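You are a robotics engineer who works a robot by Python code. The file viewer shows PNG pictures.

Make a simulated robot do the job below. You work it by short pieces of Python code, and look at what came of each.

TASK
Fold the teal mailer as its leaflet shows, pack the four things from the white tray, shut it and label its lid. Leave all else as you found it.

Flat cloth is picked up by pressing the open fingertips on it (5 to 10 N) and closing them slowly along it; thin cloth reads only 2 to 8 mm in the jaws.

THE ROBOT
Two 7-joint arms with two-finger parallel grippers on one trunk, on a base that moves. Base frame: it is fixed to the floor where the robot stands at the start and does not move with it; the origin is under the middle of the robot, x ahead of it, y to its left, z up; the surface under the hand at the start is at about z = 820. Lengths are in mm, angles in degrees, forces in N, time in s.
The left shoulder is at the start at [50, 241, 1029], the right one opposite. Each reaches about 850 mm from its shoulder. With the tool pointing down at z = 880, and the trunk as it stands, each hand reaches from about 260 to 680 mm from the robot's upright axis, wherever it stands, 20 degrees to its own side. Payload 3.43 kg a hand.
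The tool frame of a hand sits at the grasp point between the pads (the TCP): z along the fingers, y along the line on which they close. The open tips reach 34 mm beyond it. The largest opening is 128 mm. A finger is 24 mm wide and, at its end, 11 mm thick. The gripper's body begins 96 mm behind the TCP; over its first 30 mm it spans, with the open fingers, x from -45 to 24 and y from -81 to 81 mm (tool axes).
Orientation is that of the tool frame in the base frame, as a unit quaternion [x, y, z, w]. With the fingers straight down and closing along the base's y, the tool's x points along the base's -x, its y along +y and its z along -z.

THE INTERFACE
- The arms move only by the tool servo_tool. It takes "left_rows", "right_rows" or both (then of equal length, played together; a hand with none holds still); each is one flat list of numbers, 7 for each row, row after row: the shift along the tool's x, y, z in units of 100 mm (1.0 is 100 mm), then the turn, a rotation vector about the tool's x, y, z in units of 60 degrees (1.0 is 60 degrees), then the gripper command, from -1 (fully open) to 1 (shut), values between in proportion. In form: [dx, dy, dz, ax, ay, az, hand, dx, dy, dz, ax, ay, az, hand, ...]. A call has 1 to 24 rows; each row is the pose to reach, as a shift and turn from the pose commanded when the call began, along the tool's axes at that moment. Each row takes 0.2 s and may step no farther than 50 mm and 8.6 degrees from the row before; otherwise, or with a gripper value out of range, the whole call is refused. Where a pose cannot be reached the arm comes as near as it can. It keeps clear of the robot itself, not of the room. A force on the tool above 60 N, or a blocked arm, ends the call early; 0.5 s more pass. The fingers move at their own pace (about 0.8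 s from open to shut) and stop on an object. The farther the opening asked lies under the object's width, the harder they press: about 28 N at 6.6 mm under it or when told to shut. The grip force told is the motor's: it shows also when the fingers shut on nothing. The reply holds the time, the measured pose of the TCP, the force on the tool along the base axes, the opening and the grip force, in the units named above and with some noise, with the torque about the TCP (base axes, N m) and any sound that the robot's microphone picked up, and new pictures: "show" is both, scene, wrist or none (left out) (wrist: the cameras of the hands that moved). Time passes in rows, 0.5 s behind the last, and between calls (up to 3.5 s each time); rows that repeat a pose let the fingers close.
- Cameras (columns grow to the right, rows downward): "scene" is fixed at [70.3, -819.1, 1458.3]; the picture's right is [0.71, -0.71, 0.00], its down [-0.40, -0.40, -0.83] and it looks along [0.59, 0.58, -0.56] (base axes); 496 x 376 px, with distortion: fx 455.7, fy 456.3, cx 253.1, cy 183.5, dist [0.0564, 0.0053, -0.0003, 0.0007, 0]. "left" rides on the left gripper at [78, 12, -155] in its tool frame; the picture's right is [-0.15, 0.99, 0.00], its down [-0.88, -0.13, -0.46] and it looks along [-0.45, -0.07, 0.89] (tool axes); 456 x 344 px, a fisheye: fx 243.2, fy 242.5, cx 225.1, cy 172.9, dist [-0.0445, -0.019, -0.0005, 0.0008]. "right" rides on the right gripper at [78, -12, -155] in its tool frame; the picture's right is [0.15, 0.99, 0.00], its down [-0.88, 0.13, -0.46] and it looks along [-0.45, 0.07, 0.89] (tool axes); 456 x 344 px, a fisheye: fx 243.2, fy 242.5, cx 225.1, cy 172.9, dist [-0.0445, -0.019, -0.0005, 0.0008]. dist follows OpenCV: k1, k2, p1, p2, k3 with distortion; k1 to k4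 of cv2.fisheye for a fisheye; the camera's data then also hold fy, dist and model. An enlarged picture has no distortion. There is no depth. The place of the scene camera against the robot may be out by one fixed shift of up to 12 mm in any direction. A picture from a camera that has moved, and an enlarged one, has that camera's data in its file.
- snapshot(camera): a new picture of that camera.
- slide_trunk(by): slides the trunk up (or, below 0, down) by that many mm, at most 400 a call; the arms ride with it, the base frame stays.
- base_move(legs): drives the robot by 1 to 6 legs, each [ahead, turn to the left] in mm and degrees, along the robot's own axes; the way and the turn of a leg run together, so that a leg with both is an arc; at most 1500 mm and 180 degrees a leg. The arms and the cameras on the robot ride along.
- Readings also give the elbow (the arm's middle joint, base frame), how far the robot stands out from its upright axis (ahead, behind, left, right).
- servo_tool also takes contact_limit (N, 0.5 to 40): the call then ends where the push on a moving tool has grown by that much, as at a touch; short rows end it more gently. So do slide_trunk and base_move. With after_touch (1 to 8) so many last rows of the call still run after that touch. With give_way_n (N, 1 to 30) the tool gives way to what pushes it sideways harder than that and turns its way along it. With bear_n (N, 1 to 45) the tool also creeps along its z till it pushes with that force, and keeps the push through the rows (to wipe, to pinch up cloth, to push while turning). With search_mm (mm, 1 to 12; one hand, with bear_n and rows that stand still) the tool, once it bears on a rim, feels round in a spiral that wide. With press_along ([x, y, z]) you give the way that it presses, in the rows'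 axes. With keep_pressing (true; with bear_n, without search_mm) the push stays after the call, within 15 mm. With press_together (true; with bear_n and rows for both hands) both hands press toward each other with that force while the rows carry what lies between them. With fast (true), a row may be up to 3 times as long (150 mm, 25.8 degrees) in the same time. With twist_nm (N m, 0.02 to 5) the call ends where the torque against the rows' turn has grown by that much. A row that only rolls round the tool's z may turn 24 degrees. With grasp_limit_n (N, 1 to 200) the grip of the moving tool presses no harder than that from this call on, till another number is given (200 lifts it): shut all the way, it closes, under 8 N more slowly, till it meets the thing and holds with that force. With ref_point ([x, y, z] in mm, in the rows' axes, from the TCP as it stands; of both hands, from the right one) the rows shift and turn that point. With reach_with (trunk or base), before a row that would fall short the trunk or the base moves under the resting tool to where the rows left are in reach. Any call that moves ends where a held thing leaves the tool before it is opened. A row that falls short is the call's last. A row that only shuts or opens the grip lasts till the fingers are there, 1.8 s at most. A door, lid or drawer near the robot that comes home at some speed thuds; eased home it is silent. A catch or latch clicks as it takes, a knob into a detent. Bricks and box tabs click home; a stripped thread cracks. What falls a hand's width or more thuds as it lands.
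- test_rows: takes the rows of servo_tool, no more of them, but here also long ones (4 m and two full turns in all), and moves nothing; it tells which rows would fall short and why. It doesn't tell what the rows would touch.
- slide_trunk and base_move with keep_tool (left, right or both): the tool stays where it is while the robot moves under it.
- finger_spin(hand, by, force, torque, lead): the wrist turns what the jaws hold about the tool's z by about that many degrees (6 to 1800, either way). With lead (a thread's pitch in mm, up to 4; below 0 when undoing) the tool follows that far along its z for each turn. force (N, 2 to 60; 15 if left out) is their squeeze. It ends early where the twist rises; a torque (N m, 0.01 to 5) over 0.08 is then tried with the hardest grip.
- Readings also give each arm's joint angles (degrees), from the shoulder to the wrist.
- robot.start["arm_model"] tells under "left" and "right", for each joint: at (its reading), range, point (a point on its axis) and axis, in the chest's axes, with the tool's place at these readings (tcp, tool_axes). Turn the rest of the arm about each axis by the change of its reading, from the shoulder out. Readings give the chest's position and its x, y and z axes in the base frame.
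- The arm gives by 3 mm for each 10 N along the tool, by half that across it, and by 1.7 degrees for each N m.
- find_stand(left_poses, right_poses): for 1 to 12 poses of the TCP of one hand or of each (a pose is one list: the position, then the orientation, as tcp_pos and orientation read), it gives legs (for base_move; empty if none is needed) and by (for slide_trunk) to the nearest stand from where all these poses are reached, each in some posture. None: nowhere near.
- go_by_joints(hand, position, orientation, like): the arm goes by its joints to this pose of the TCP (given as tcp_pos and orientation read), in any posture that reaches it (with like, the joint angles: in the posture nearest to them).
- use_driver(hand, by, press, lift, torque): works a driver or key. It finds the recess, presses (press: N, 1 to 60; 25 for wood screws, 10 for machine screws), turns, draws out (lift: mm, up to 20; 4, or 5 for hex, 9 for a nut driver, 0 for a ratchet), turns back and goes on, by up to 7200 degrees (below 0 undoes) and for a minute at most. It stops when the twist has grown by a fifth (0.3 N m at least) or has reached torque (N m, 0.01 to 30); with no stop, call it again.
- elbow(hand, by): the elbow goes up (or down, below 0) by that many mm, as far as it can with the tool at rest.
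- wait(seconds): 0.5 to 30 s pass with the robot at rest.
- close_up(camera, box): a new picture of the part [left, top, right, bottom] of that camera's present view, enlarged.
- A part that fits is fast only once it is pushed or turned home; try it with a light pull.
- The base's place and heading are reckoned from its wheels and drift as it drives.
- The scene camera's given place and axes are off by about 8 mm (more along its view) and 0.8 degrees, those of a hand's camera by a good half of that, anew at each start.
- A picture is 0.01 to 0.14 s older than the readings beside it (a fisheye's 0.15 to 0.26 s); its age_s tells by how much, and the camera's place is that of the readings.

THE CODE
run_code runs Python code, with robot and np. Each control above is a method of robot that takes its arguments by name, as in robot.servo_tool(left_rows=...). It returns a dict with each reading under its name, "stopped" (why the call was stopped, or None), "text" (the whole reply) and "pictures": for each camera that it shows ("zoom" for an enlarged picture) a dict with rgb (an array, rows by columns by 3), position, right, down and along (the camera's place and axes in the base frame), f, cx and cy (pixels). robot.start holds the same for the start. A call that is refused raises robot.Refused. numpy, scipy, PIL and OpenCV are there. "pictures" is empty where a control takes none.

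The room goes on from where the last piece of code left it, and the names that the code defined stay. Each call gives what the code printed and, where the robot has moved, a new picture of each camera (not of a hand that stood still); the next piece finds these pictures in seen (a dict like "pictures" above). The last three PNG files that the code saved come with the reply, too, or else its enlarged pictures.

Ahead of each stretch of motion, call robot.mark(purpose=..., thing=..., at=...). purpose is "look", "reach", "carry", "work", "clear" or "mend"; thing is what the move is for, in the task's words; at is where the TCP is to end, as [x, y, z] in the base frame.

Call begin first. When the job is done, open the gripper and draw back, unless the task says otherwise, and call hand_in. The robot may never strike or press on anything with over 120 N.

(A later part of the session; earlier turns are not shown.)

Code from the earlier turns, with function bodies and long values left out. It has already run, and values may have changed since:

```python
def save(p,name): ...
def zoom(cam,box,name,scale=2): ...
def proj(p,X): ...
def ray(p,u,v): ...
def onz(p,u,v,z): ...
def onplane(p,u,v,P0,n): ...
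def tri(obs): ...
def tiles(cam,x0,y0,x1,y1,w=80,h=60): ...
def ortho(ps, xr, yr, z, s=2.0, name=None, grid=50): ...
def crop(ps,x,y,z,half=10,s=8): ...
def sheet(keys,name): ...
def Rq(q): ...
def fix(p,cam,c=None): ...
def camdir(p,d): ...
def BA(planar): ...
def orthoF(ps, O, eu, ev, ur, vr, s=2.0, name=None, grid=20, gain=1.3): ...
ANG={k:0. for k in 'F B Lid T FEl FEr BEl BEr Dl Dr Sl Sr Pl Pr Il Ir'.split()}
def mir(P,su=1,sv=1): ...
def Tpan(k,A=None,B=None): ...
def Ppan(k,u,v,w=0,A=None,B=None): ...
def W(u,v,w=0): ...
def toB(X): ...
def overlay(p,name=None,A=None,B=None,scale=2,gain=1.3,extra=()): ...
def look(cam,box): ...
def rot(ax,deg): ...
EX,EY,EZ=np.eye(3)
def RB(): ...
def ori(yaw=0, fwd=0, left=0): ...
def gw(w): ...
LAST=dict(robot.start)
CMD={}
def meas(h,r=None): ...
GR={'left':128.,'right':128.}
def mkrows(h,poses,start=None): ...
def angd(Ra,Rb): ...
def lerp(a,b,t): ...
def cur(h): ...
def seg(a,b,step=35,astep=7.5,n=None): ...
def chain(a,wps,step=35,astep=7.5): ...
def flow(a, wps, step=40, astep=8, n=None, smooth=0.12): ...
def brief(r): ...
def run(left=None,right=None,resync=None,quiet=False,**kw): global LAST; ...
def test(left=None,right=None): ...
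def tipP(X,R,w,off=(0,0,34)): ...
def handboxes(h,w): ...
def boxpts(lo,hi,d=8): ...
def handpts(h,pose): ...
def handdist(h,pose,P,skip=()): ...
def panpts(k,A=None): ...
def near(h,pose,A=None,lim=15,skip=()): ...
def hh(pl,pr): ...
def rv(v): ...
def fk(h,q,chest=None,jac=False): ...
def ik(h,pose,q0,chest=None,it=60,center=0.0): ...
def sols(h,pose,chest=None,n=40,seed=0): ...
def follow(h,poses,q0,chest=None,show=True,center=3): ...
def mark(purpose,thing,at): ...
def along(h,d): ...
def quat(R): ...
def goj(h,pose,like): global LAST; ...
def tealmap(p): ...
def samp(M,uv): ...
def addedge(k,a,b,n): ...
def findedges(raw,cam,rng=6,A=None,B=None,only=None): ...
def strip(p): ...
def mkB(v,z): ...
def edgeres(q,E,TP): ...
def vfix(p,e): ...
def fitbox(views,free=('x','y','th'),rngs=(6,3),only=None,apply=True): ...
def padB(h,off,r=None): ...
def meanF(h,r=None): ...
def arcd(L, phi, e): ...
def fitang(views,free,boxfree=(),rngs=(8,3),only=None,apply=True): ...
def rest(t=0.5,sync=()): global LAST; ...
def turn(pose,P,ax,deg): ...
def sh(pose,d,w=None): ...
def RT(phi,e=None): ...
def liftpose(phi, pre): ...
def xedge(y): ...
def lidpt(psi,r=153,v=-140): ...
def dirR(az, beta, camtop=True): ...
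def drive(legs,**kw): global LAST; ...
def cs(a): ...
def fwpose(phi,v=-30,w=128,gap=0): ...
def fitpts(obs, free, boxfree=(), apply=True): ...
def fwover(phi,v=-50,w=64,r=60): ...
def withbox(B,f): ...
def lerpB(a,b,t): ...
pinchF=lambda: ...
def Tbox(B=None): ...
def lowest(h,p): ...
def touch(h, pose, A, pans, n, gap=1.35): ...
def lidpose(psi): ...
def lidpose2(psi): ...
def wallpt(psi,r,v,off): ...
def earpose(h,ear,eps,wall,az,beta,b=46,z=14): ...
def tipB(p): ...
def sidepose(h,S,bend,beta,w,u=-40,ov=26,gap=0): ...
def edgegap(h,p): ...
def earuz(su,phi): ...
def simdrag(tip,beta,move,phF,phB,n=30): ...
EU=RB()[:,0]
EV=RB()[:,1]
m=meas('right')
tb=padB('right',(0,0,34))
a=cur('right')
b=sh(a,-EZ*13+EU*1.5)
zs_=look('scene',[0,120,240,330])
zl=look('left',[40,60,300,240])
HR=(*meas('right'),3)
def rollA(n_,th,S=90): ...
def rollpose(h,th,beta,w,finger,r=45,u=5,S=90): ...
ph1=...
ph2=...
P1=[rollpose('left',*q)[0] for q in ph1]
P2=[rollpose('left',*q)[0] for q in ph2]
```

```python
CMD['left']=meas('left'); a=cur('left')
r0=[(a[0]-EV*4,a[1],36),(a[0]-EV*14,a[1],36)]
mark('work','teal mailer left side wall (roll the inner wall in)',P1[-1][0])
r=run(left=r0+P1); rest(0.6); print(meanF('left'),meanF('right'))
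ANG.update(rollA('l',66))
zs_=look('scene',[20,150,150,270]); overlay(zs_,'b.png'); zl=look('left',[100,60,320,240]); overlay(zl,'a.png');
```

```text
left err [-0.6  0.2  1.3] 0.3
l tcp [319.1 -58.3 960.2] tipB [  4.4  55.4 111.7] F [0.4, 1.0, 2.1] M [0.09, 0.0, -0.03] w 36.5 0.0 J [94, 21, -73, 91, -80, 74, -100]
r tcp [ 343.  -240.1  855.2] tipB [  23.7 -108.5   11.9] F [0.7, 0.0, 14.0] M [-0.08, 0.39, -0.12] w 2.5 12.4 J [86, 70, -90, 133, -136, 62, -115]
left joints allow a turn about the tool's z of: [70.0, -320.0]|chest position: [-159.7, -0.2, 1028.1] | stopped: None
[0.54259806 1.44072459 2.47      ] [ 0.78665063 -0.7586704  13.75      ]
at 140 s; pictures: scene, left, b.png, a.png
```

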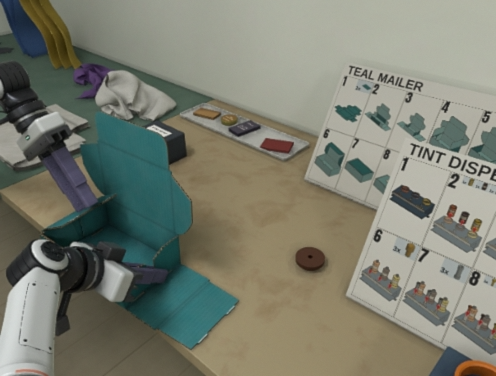

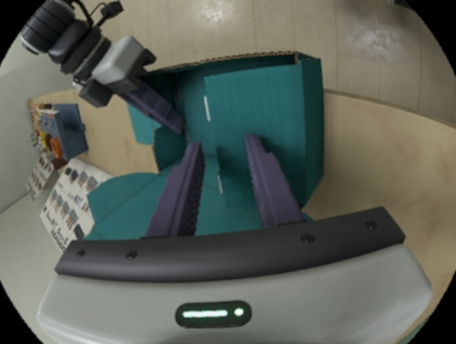

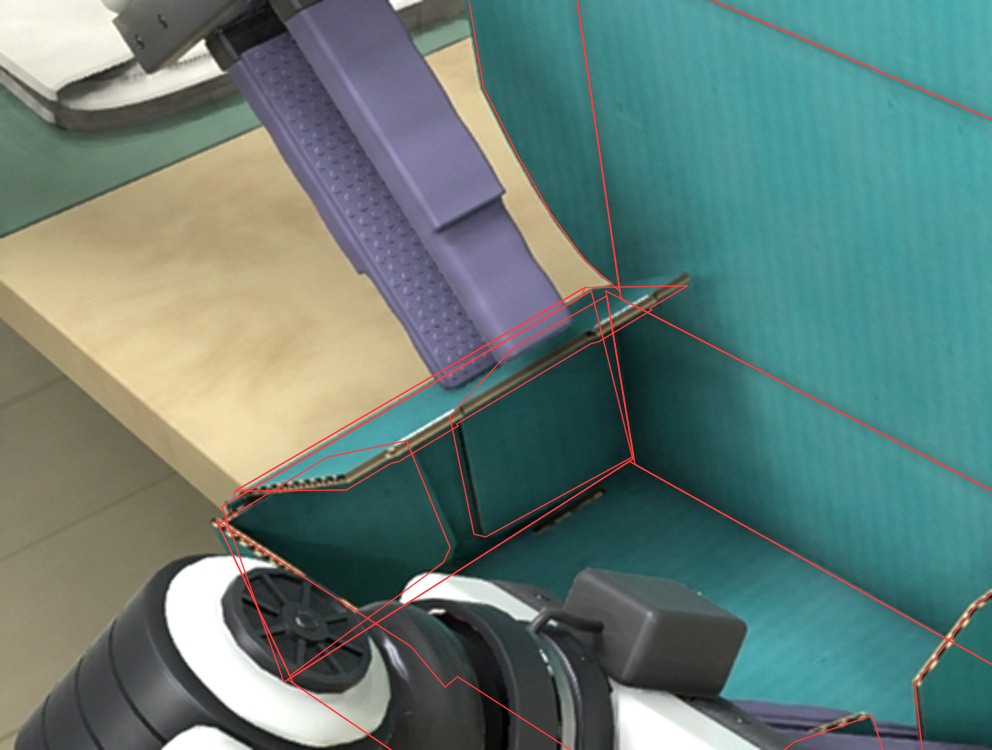

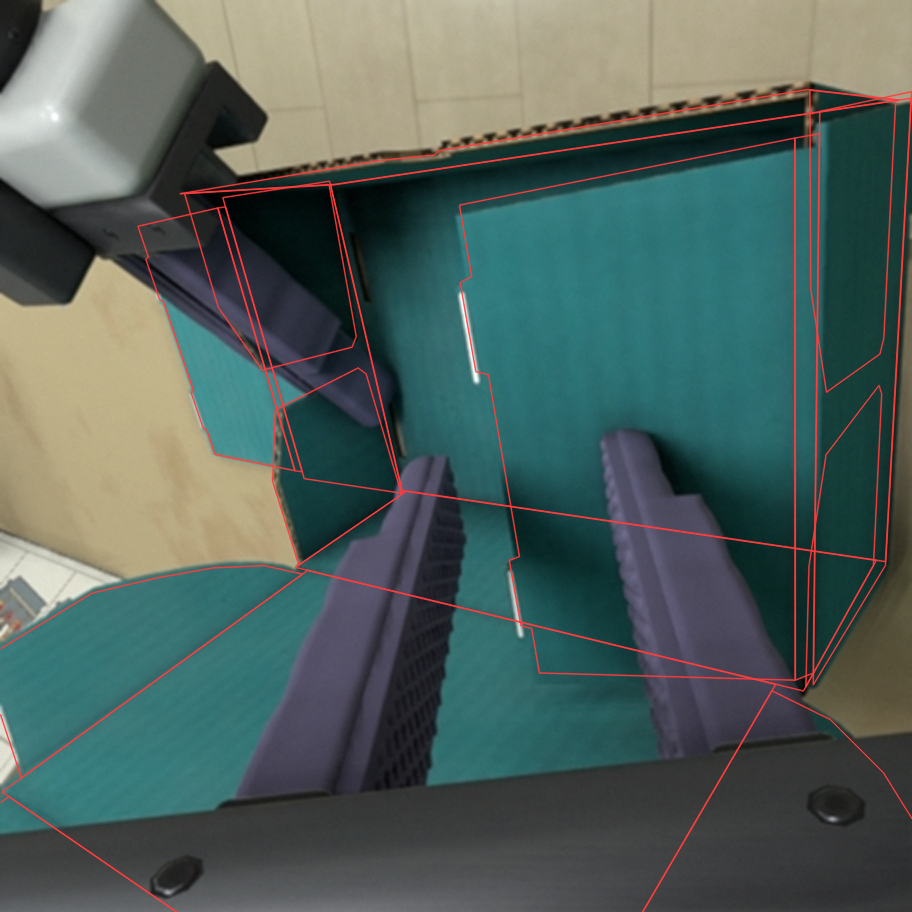

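```python
ph3=[(81,0,16,'in',50),(82,0,32,'in',48),(82,0,46,'in',47),(82,0,60,'in',47)]
P3=[rollpose('left',*q)[0] for q in ph3]
for p,q in zip(P3,ph3): print(tipB(p),near('left',p,rollA('l',q[0]),5),toB(p[0]+p[1]@np.array([0,p[2]/2,34])).round(1))
mark('work','teal mailer left side wall (roll the inner wall in)',P3[-1][0])
r=run(left=P2+P3+[P3[-1]]); rest(0.6); print(meanF('left'),meanF('right'))
ANG.update(rollA('l',82))
zs_=look('scene',[30,190,120,270]); overlay(zs_,'b.png'); zl=look('left',[130,60,320,240]); overlay(zl,'a.png'); zoom('scene',[35,225,75,255],'c.png');
```

```text
[ 5. 68. 89.] {'Il': (1.3, 'fing')} [ 5.  76.2 89. ]
[ 5. 78. 88.] {'Il': (1.6, 'fing')} [ 5.  93.9 87.6]
[ 5. 86. 87.] {'Il': (1.6, 'fing')} [  5.  108.9  87.5]
[ 5. 93. 87.] {'Il': (1.6, 'fing')} [  5.  122.9  87.5]
left err [-2.3 -0.2  0.6] 0.34
l tcp [314.4 -40.7 942.8] tipB [ 2.8 93.  88.1] F [0.2, -0.4, 1.3] M [-0.05, -0.09, 0.04] w 60.2 0.6 J [106, 0, -84, 67, -78, 102, -103]
r tcp [ 342.9 -240.   855.2] tipB [  23.6 -108.3   11.9] F [0.2, -0.3, 13.5] M [-0.02, 0.31, -0.01] w 2.5 12.7 J [86, 71, -90, 133, -136, 62, -115]
left joints allow a turn about the tool's z of: [70.0, -290.0]|chest position: [-159.6, -0.3, 1028.1] | stopped: None
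[ 0.99526602 -0.60062097  1.52      ] [ 0.66276829 -0.22121979 13.7       ]
at 144 s; pictures: scene, left, b.png, a.png, c.png
```

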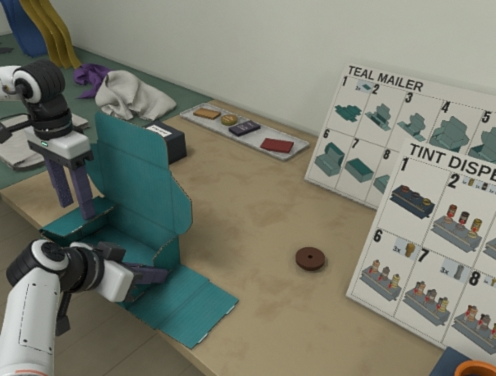

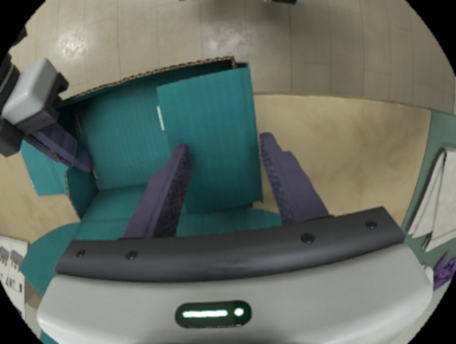

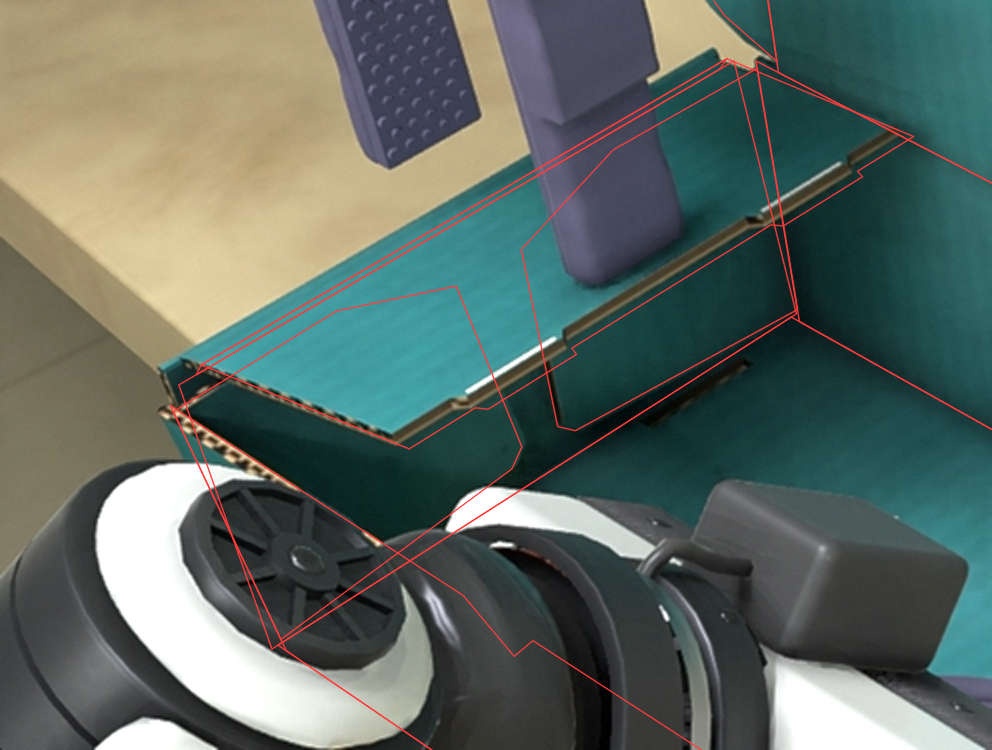

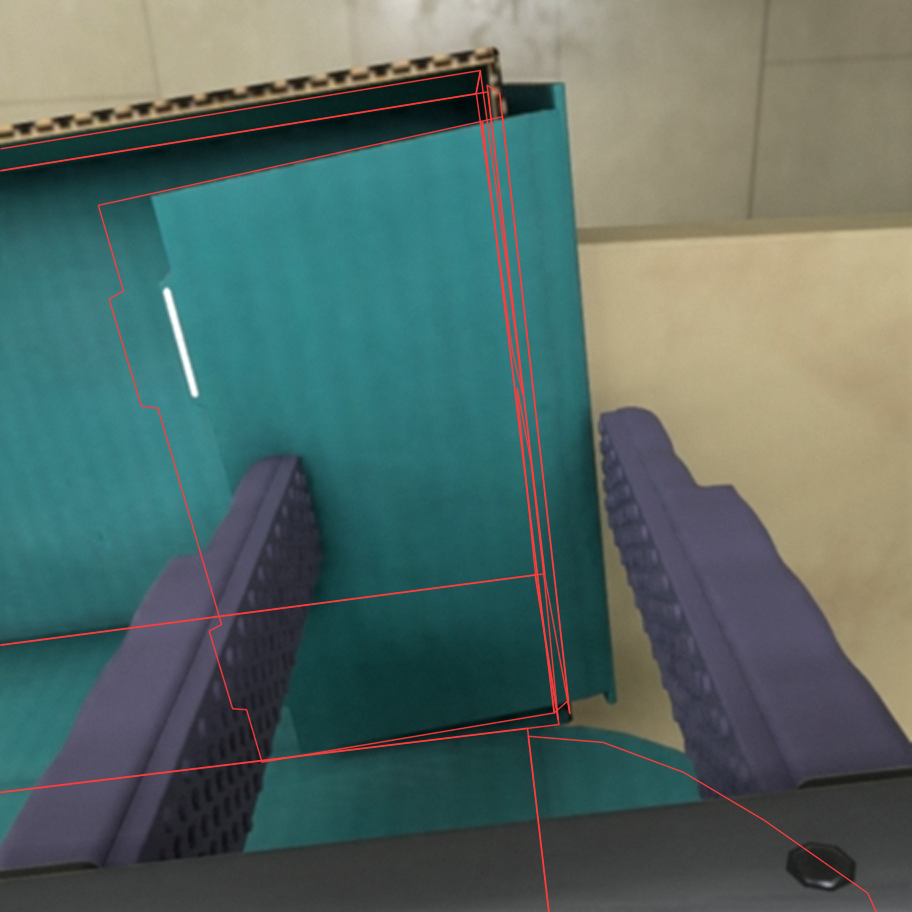

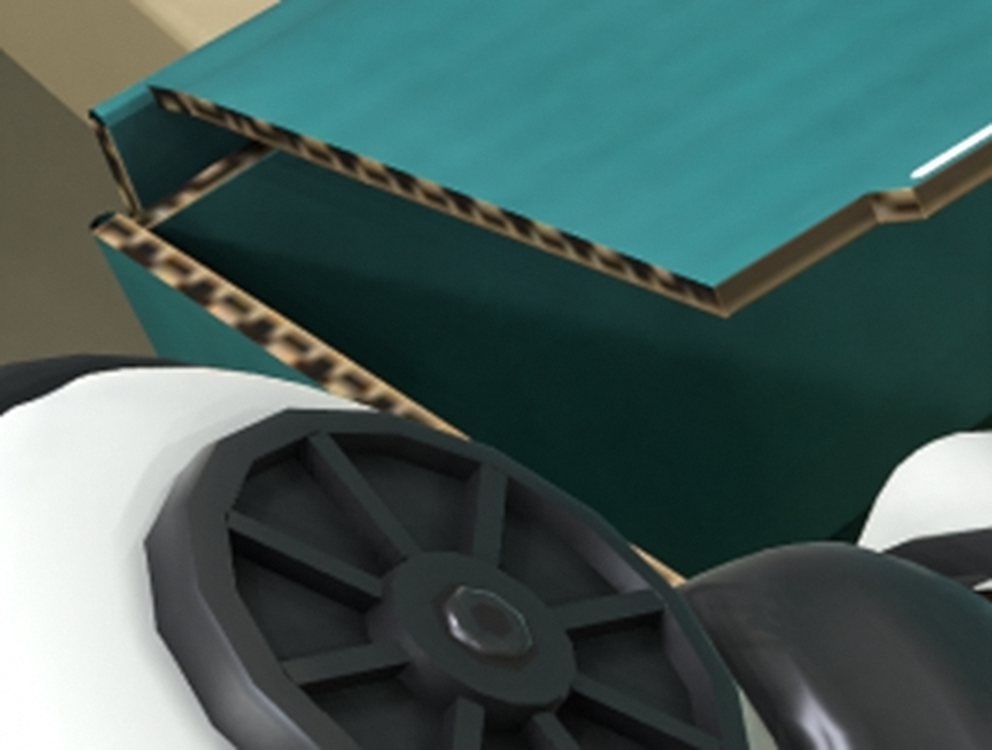

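```python
import inspect
print(ph1,ph2,ph3)
ps=look('scene',[60,90,300,272]); overlay(ps,'a.png')
pl_=fix(robot.snapshot(camera='left')['pictures']['left'],'left'); overlay(pl_,'b.png')
pr_=fix(robot.snapshot(camera='right')['pictures']['right'],'right'); overlay(pr_,'c.png')
print(toB(meas('left')[0]),GR, meanF('left'),meanF('right'))
```

```text
[(0, 9, 36, 'out', 45, -25, 80), (0, 12, 36, 'out', 45, -8, 84), (0, 15, 36, 'out', 45, 4, 89), (9, 19, 36, 'out'), (19, 23, 36, 'out'), (30, 27, 36, 'out'), (42, 31, 36, 'out'), (54, 34, 36, 'out'), (66, 35, 36, 'out')] [(67, 35, 24, 'out'), (68, 35, 10, 'out'), (69, 35, 0, 'out'), (71, 29, 0, 'out'), (73, 22, 0, 'out'), (76, 14, 0, 'out'), (78, 7, 0, 'out'), (80, 0, 0, 'out')] [(81, 0, 16, 'in', 50), (82, 0, 32, 'in', 48), (82, 0, 46, 'in', 47), (82, 0, 60, 'in', 47)]
[  2.47371559  93.15308167 122.1       ] {'left': 60, 'right': 0.0} [ 0.99526602 -0.60062097  1.52      ] [ 0.66276829 -0.22121979 13.7       ]
at 144 s; pictures: a.png, b.png, c.png
```

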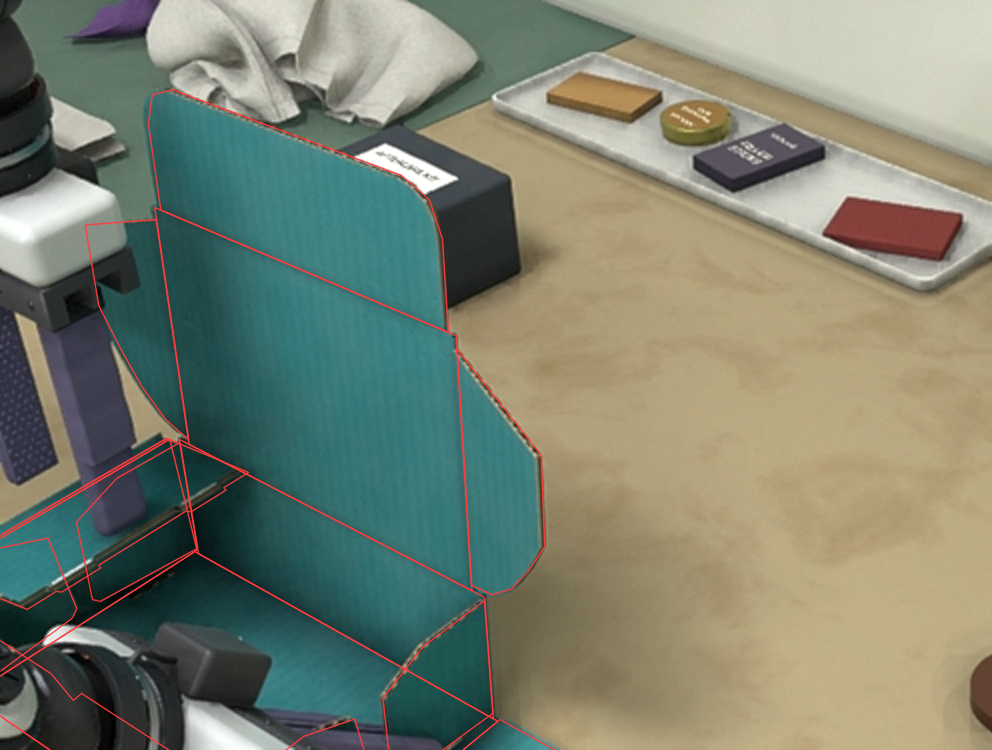

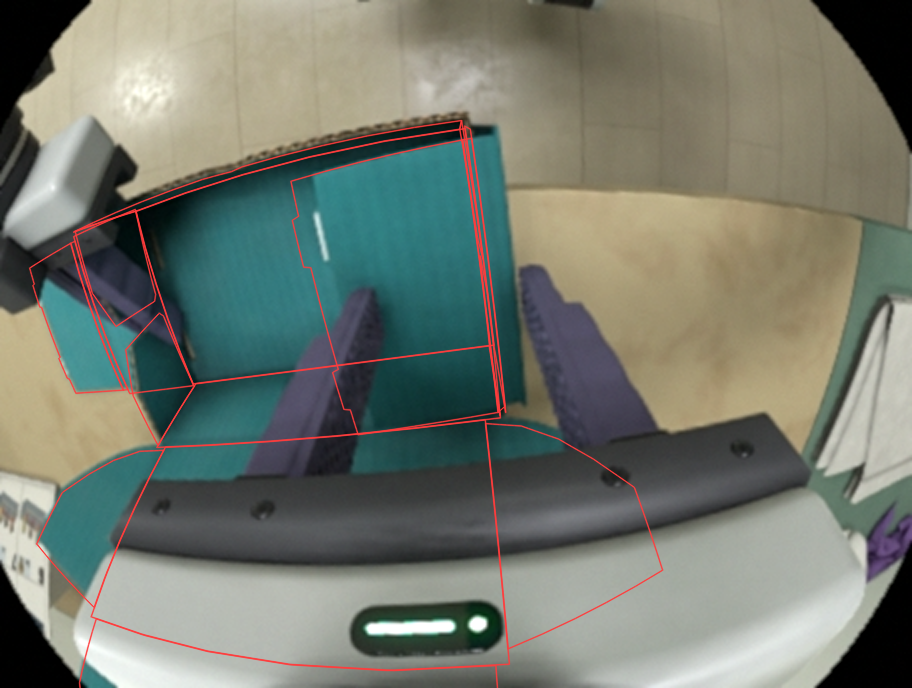

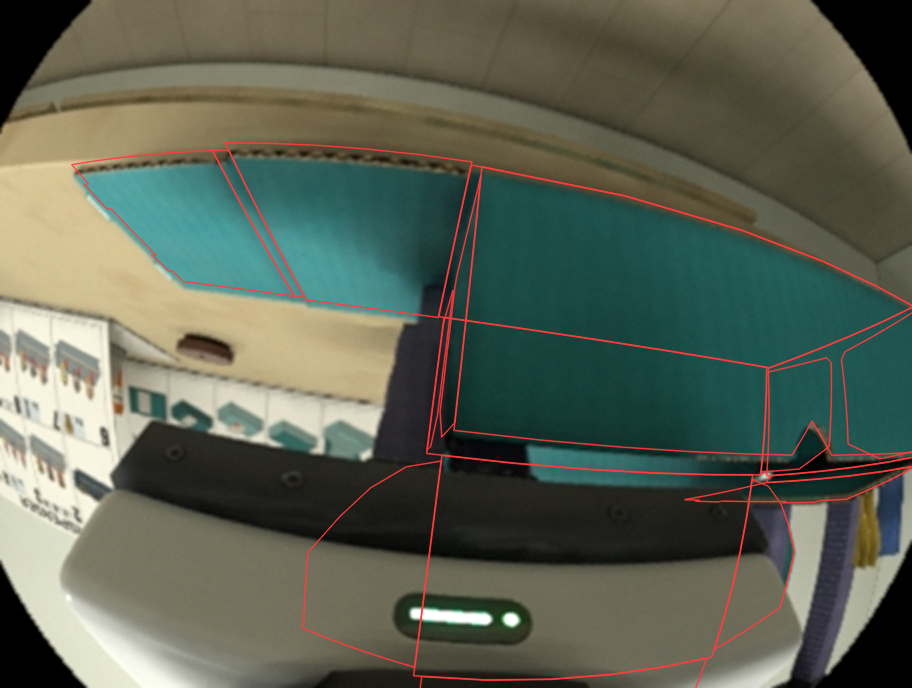

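```python
z1=look('left',[130,40,310,220]); overlay(z1,'a.png',gain=1.6)
z2=look('scene',[30,160,150,280]); overlay(z2,'b.png',gain=1.6)
print(z1['rgb'].shape,z2['rgb'].shape)
```

```text
(456, 456, 3) (375, 496, 3)
at 144 s; pictures: a.png, b.png
```

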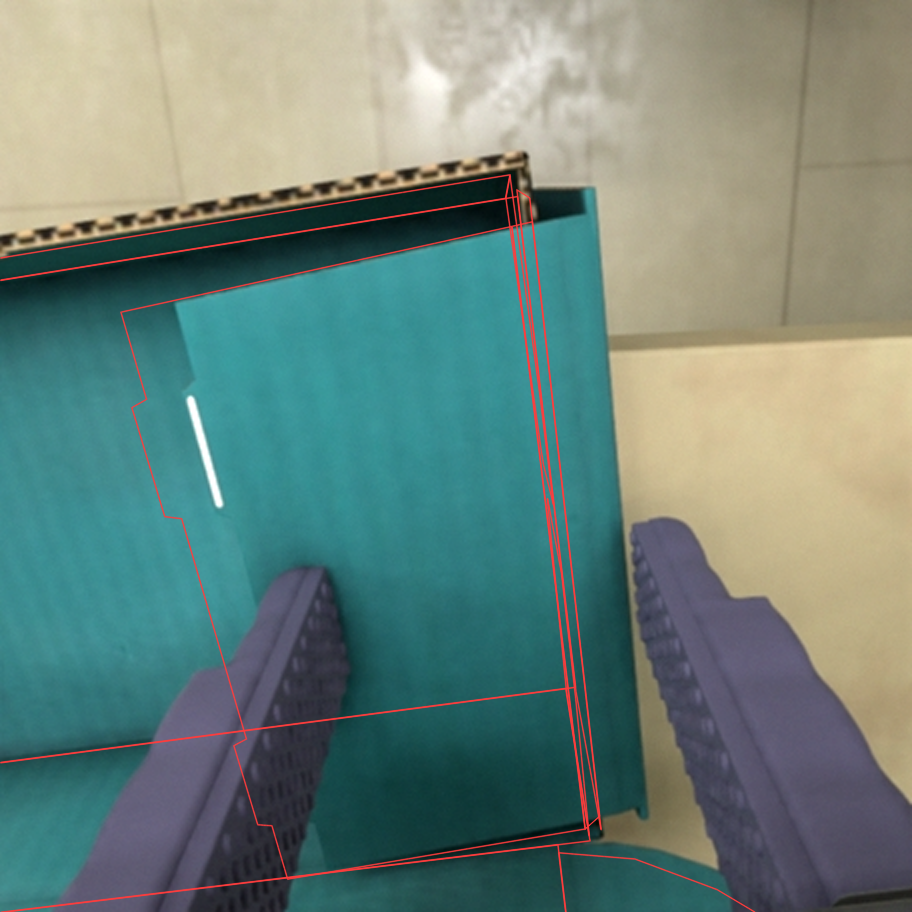

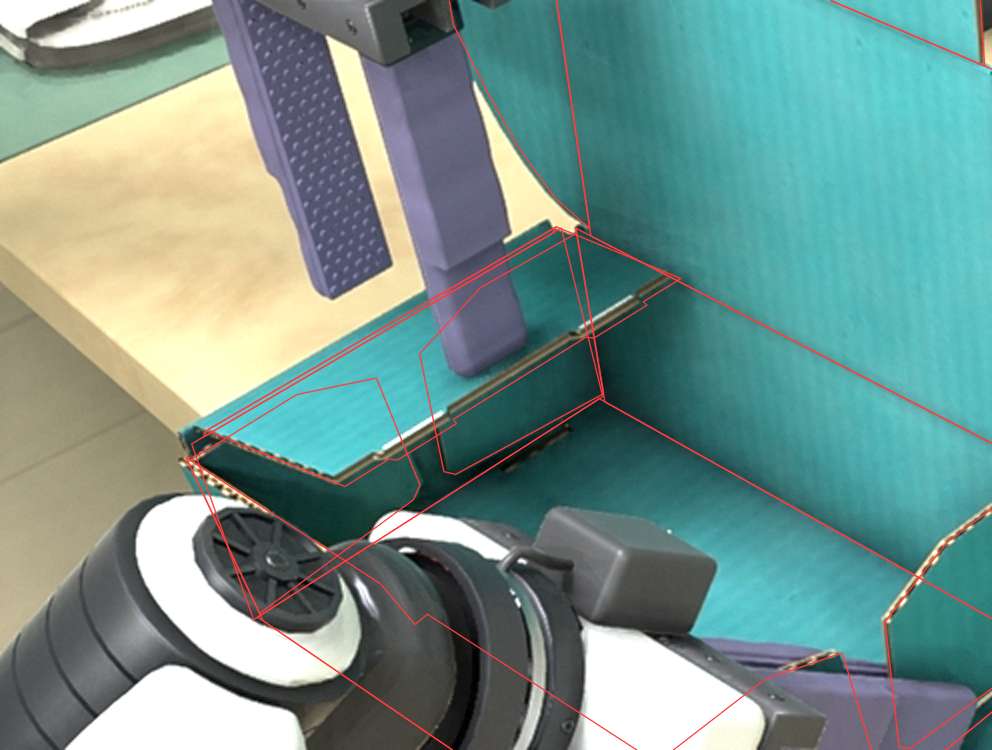

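```python
A,B=fitpts([(z1,'Il',-63.3,264,176,302),(z1,'Sl',-70.5,186.7,590,188),(z1,'Sl',70.5,186.7,643,818),(z2,'Il',-63.3,264,335,478),(z2,'Il',63.3,264,668,274),(z2,'Sl',70.5,186.7,547,224),(z2,'Sl',-70.5,186.7,183,433)],['Sl','Pl','Il'],apply=False)
for k,v in(('Sl',186.7),('Pl',192.7),('Il',240),('Il',264)): print(k,toB(Ppan(k,0,v,0,A)).round(1), toB(Ppan(k,0,v,-1.35,A)).round(1))
print(padB('left',(0,30,34)),padB('left',(0,-30,34)), LAST['left_gripper_width'])
for th in(90,100,110,120,130,140,150,160,170,180):
    for S in (84,90):
        A_=rollA('l',th,S); X=toB(Ppan('Il',5,192.7+45,-1.35,A_)); print(th,S,X.round(1),toB(Ppan('Il',5,267,0,A_)).round(1),end=' | ')
    print()
```

```text
{'Sl': 82.4, 'Pl': 67.8, 'Il': 21.9} {} res [1.  1.5 1.4 1.8 1.1 1.9 2.6]
Sl [  0.  122.7  73.1] [  0.  124.1  72.9]
Pl [  0.  117.5  76. ] [  0.  118.2  77.2]
Il [ 0.  70.7 82.6] [ 0.  70.9 83.9]
Il [ 0.  46.9 85.9] [ 0.  47.1 87.2]
[  2.72140187 123.07361621  88.03094859] [ 2.48560614 63.07424005 88.16973113] 60.2
90 84 [ 5.  72.3 84. ] [ 5.  43.  85.7] | 90 90 [ 5.  63.8 79.3] [ 5.  34.5 77.9] | 
100 84 [ 5.  71.6 75.8] [ 5.  42.4 72.4] | 100 90 [ 5.  63.9 71.1] [ 5.  35.2 64.7] | 
110 84 [ 5.  72.2 67.7] [ 5.  44.1 59.3] | 110 90 [ 5.  65.3 63. ] [ 5.  38.3 51.7] | 
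120 84 [ 5.  74.2 59.8] [ 5.  48.  46.6] | 120 90 [ 5.  68.2 55.4] [ 5.  43.5 39.5] | 
130 84 [ 5.  77.5 52.3] [ 5.  54.  34.8] | 130 90 [ 5.  72.2 48.3] [ 5.  50.6 28.5] | 
140 84 [ 5.  82.  45.6] [ 5.  61.9 24.3] | 140 90 [ 5.  77.4 42.1] [ 5.  59.6 18.8] | 
150 84 [ 5.  87.6 39.8] [ 5.  71.4 15.3] | 150 90 [ 5.  83.5 37. ] [ 5.  70.1 10.9] | 
160 84 [ 5.  94.  35.1] [ 5.  82.4  8.2] | 160 90 [ 5.  90.4 32.9] [ 5.  81.7  4.9] | 
170 84 [  5.  101.1  31.6] [ 5.  94.3  3. ] | 170 90 [ 5.  97.9 30.1] [ 5.  94.1  1.1] | 
180 84 [  5.  108.7  29.3] [  5. 107.   0.] | 180 90 [  5.  105.6  28.7] [  5.  107.   -0.6] |
at 144 s; pictures: none, as the robot has not moved
```

```python
def astride(vi,vo,z,u=4,w=None,sv=1):
    return tipP(W(u,sv*(vi+vo)/2,z),ori(0,0,0),(vo-vi) if w is None else w)
pl=[(69,129,84),(69,129,74),(69,127,65),(69,122,56),(72,117.5,48.5),(77,115.3,42),(83,114.8,37),(89,114.6,33),(95,114.6,30.5),(100,114.6,29.5),(104,114.6,29),(105.8,114.5,29)]
rows=[astride(*p) for p in pl]
# lead the fingers by one row
ws=[r[2] for r in rows]; ws=ws[1:]+[0]
ws[0]=60; ws[1]=60; ws[2]=55; ws[-2]=0
rows=[(r[0],r[1],w) for r,w in zip(rows,ws)]
rows+= [rows[-1]]*2
print([round(r[2],1) for r in rows])
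test(left=rows)
print(min(hh(r,cur('right'))[0] for r in rows), [near('left',r,lim=10).keys()&{'Lid','Dl','B','F','T'} for r in rows[::3]])
```

```text
[60, 60, 55, 45.5, 38.3, 31.8, 25.6, 19.6, 14.6, 10.6, 0, 0, 0, 0]
every row is in reach
67.5 [set(), set(), set(), set(), set()]
at 144 s; pictures: scene
```

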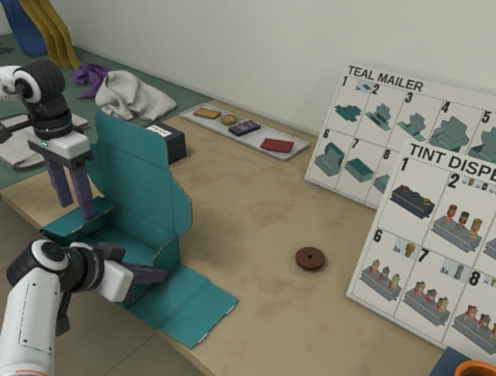

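```python
mark('work','teal mailer: left side wall, rolled in over the ears',rows[-1][0])
r=run(left=rows)
print(r['text'])
rest(0.5)
z1=look('left',[130,60,330,260]); 
ANG.update(Sl=90,Pl=90,Il=90)
overlay(z1,'a.png',gain=1.8)
z2=look('scene',[30,160,150,280]); overlay(z2,'b.png',gain=1.8)
brief(LAST)
```

```text
l tcp [315.1 -37.9 927. ] tipB [ 4.2 96.8 72.3] F [-0.5, -0.8, 7.8] M [0.1, 0.07, 0.0] w 42.1 1.0 J [105, 0, -85, 68, -79, 101, -102]
r tcp [ 342.7 -241.8  854.6] tipB [  23.2 -109.9   11.3] F [-1.4, -0.6, 3.4] M [0.04, -0.12, 0.06] w 2.5 12.8 J [86, 71, -90, 133, -136, 62, -115]
left joints allow a turn about the tool's z of: [70.0, -280.0]|chest position: [-159.9, -0.8, 1027.9]|stops so far: 1, the hardest at 62 N|stopped in row 8 (left hand): the force on the tool passed its limit at 62 N (the readings are from after the stop); the commanded pose is now the measured one | stopped: stopped in row 8 (left hand): the force on the tool passed its limit at 62 N (the readings are from after the stop); the commanded pose is now the measured one
clock: 145.6
left_tcp_pos: [315.1, -37.9, 927.0]
left_orientation: [-0.079, 0.997, 0.016, 0.005]
left_contact_force: [-0.5, -0.8, 7.8]
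left_torque: [0.1, 0.07, 0.0]
left_gripper_width: 42.1
left_finger_force: 1.0
left_joint angles: [104.6, 0.4, -85.4, 68.2, -79.1, 101.3, -101.8]
left_elbow: [192.2, 222.4, 1108.5]
right_tcp_pos: [342.7, -241.8, 854.6]
right_orientation: [-0.075, 0.909, 0.033, 0.409]
right_contact_force: [-1.4, -0.6, 3.4]
right_torque: [0.04, -0.12, 0.06]
right_gripper_width: 2.5
right_finger_force: 12.8
right_joint angles: [86.1, 70.6, -89.6, 132.9, -135.7, 62.1, -115.4]
right_elbow: [13.1, -528.4, 1018.7]
left joints allow a turn about the tool's z of: [70.0, -280.0]
trunk travel left (down, up): [-201.0, 200.0]
robot x, y, heading: [-160.5, -2.9, 0.1]
stands out: [536.0, 280.0, 293.0, 586.0]
chest position: [-159.9, -0.8, 1027.9]
chest axes: [[1.0, 0.0015, 0.001], [-0.0015, 1.0, -0.0003], [-0.001, 0.0003, 1.0]]
stops so far: 1, the hardest at 62 N
stopped in row 8 (left hand): the force on the tool passed its limit at 62 N (the readings are from after the stop); the commanded pose is now the measured one
l tcp [315.1 -38.2 926.9] tipB [ 4.2 96.3 72.2] F [-0.9, -0.1, 6.7] M [0.11, 0.08, 0.0] w 47.2 0.1 J [104, 1, -85, 69, -79, 101, -102]
r tcp [ 342.7 -241.8  854.6] tipB [  23.2 -109.9   11.3] F [-2.4, -0.8, 3.2] M [0.06, -0.04, 0.04] w 2.5 12.5 J [86, 71, -90, 133, -136, 62, -115]
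chest position: [-160.5, -0.6, 1028.5]|stops so far: 1, the hardest at 62 N | stopped: None
at 146 s; hardest force stop 62 N; pictures: scene, left, a.png, b.png
```

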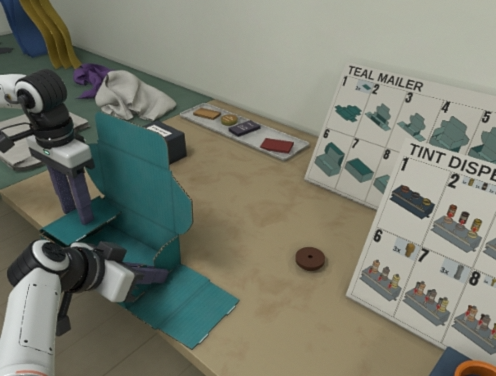

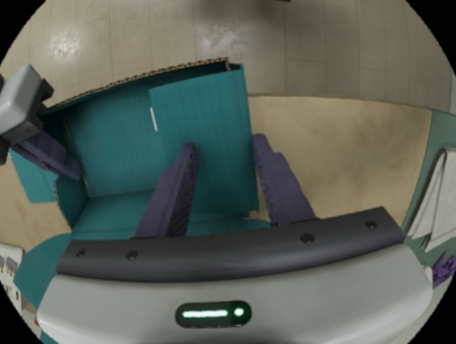

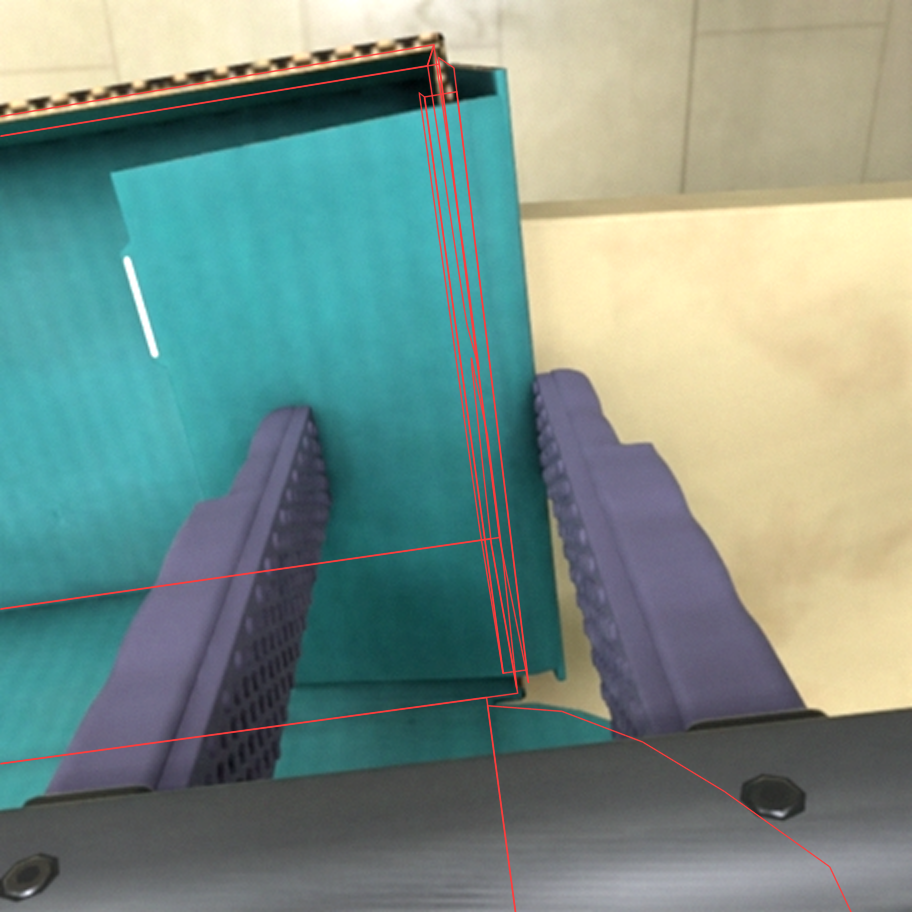

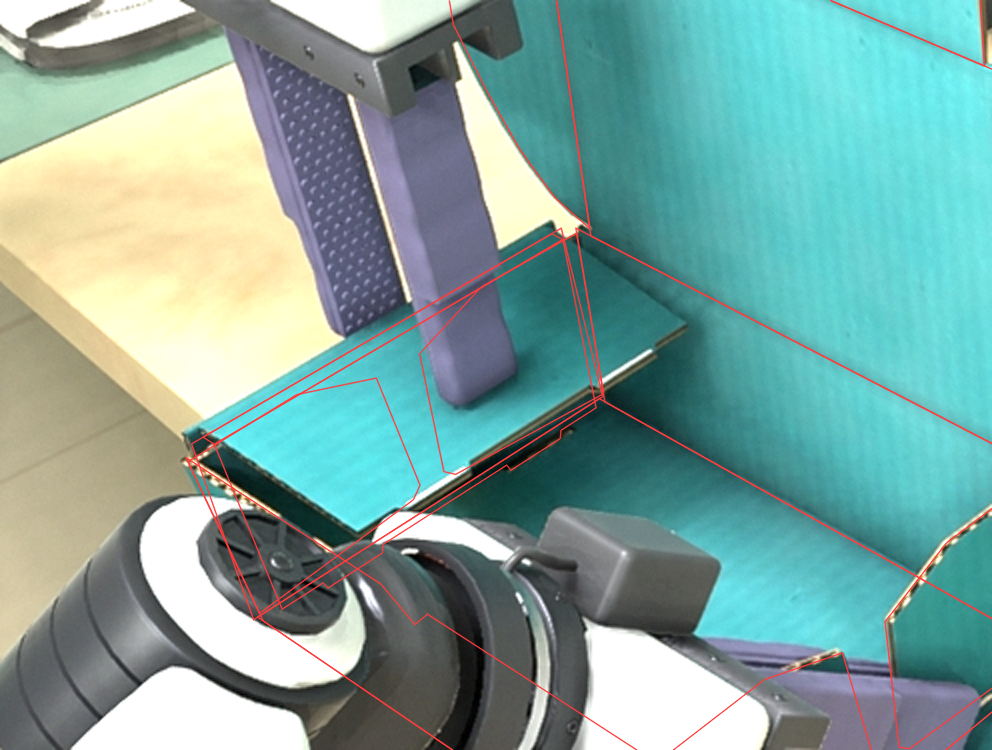

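```python
CMD['right']=meas('right'); CMD['left']=meas('left'); GR['left']=47
A,B=fitpts([(z1,'Il',-63.3,264,112,173),(z1,'Sl',-70.5,186.7,502,70),(z1,'Sl',70.5,186.7,562,680),(z2,'Il',-63.3,264,358,533),(z2,'Il',63.3,264,686,326),(z2,'Sl',70.5,186.7,549,224),(z2,'Sl',-70.5,186.7,185,435)],['Sl','Pl','Il'],apply=True)
for k,v in(('Sl',186.7),('Pl',192.7),('Il',240),('Il',264)): print(k,toB(Ppan(k,0,v,0,A)).round(1), toB(Ppan(k,0,v,-1.35,A)).round(1))
w=LAST['left_gripper_width']
print(padB('left',(0,w/2,34)),padB('left',(0,-w/2,34)), w)
z3=look('left',[220,100,300,180]); overlay(z3,'a.png',gain=1.8)
z4=look('scene',[45,185,115,255]); overlay(z4,'b.png',gain=1.8)
```

```text
{'Sl': 84.2, 'Pl': 94.0, 'Il': 7.9} {} res [2.  2.2 1.4 1.8 1.2 1.1 2.1]
Sl [  0.  120.5  73.3] [  0.  121.8  73.2]
Pl [  0.  114.5  73.5] [  0.  114.5  74.9]
Il [ 0.  67.5 68.6] [ 0.  67.3 69.9]
Il [ 0.  43.6 66.1] [ 0.  43.4 67.4]
[  4.333649   119.84472359  72.75395852] [ 4.15593174 72.65749492 71.67050707] 47.2
at 146 s; pictures: a.png, b.png
```

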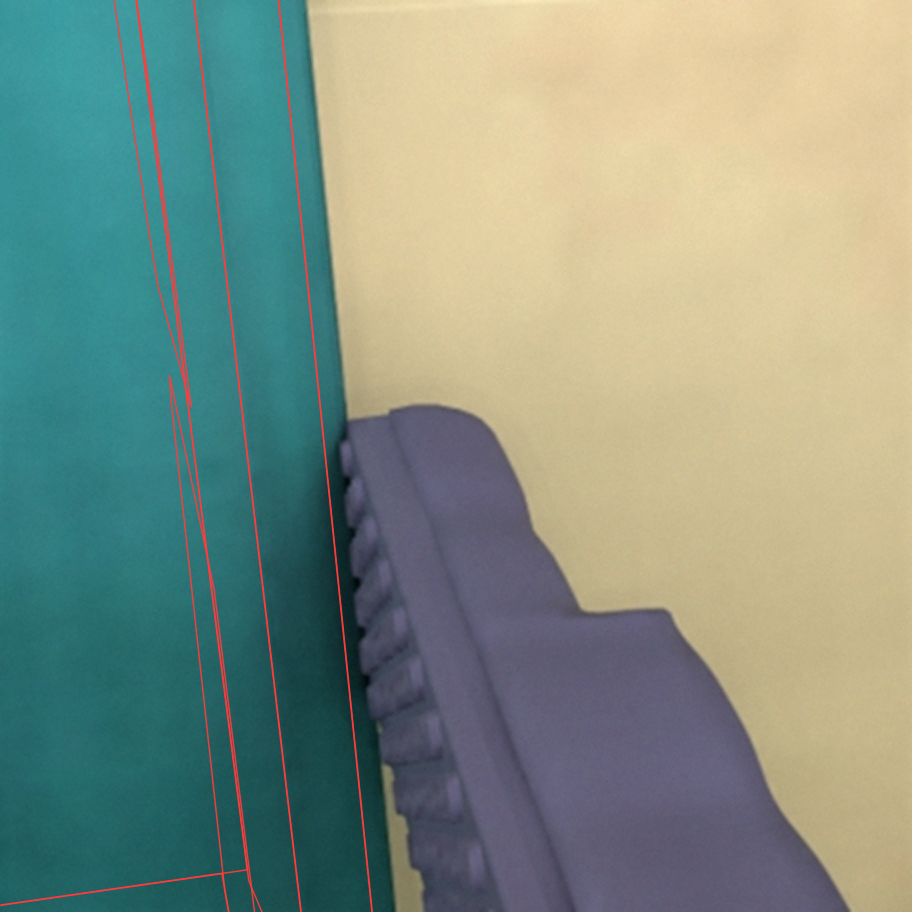

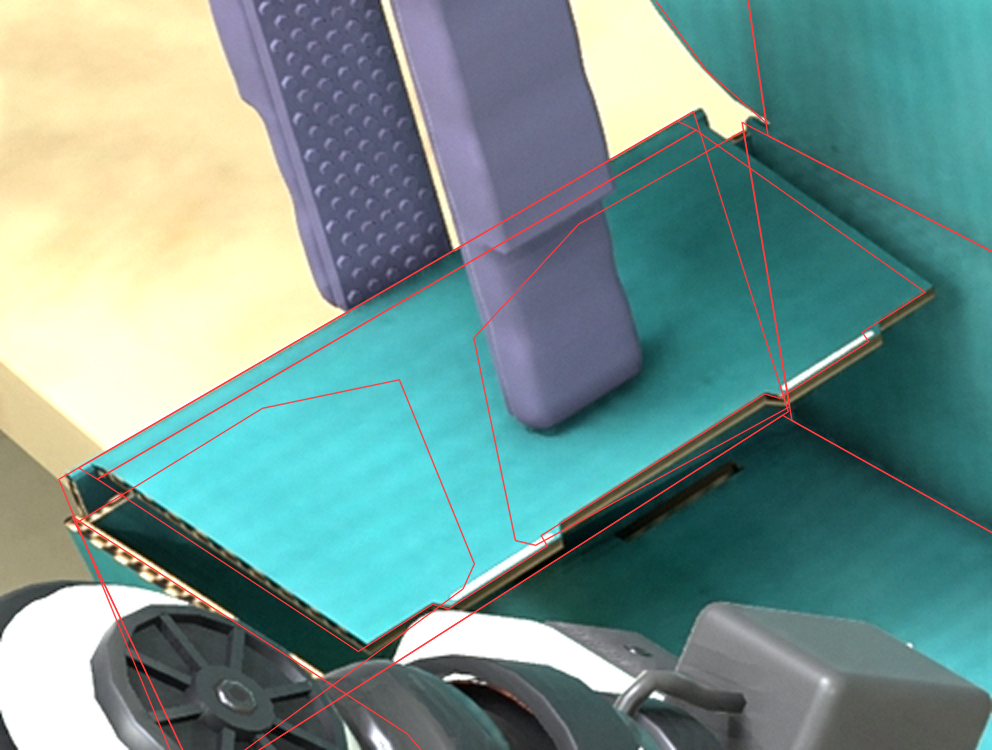

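```python
rows=[astride(68,130,77,w=66),astride(68,138,77,w=72),astride(69,141,73,w=72),astride(69,141,67,w=72),astride(68,130,65.5,w=60),astride(67,120,65,w=48),astride(66.8,114.8,64.5,w=48),astride(66.8,114.8,63,w=48)]
test(left=rows)
mark('mend','teal mailer: left side wall, outer finger off the top edge and behind the wall',rows[-1][0])
r=run(left=rows)
rest(0.5)
ANG.update(Sl=90,Pl=90,Il=14)
z1=look('left',[130,60,330,260]); overlay(z1,'a.png',gain=1.8)
z2=look('scene',[30,160,150,280]); overlay(z2,'b.png',gain=1.8)
print(meanF('left'),meanF('right'),LAST['left_torque'],LAST['left_gripper_width'])
```

```text
every row is in reach
left err [ 0.5  2.5 -0.8] 0.49
l tcp [316.6 -40.3 916.9] tipB [ 5.  92.9 62.2] F [0.5, 0.3, 4.2] M [0.01, -0.02, 0.0] w 48.7 2.8 J [103, 1, -85, 69, -80, 99, -101]
r tcp [ 342.9 -241.8  854.6] tipB [  23.4 -110.    11.3] F [-1.3, -0.1, 4.6] M [0.05, 0.11, 0.07] w 2.5 12.8 J [86, 71, -90, 133, -136, 62, -115]
left joints allow a turn about the tool's z of: [70.0, -280.0]|chest position: [-160.4, -0.5, 1028.6]|stops so far: 1, the hardest at 62 N | stopped: None
[ 0.93560981 -0.16502812  3.39      ] [-1.16238933  0.08093857  5.        ] [-0.03, -0.02, -0.03] 48.7
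at 149 s; pictures: scene, left, a.png, b.png
```

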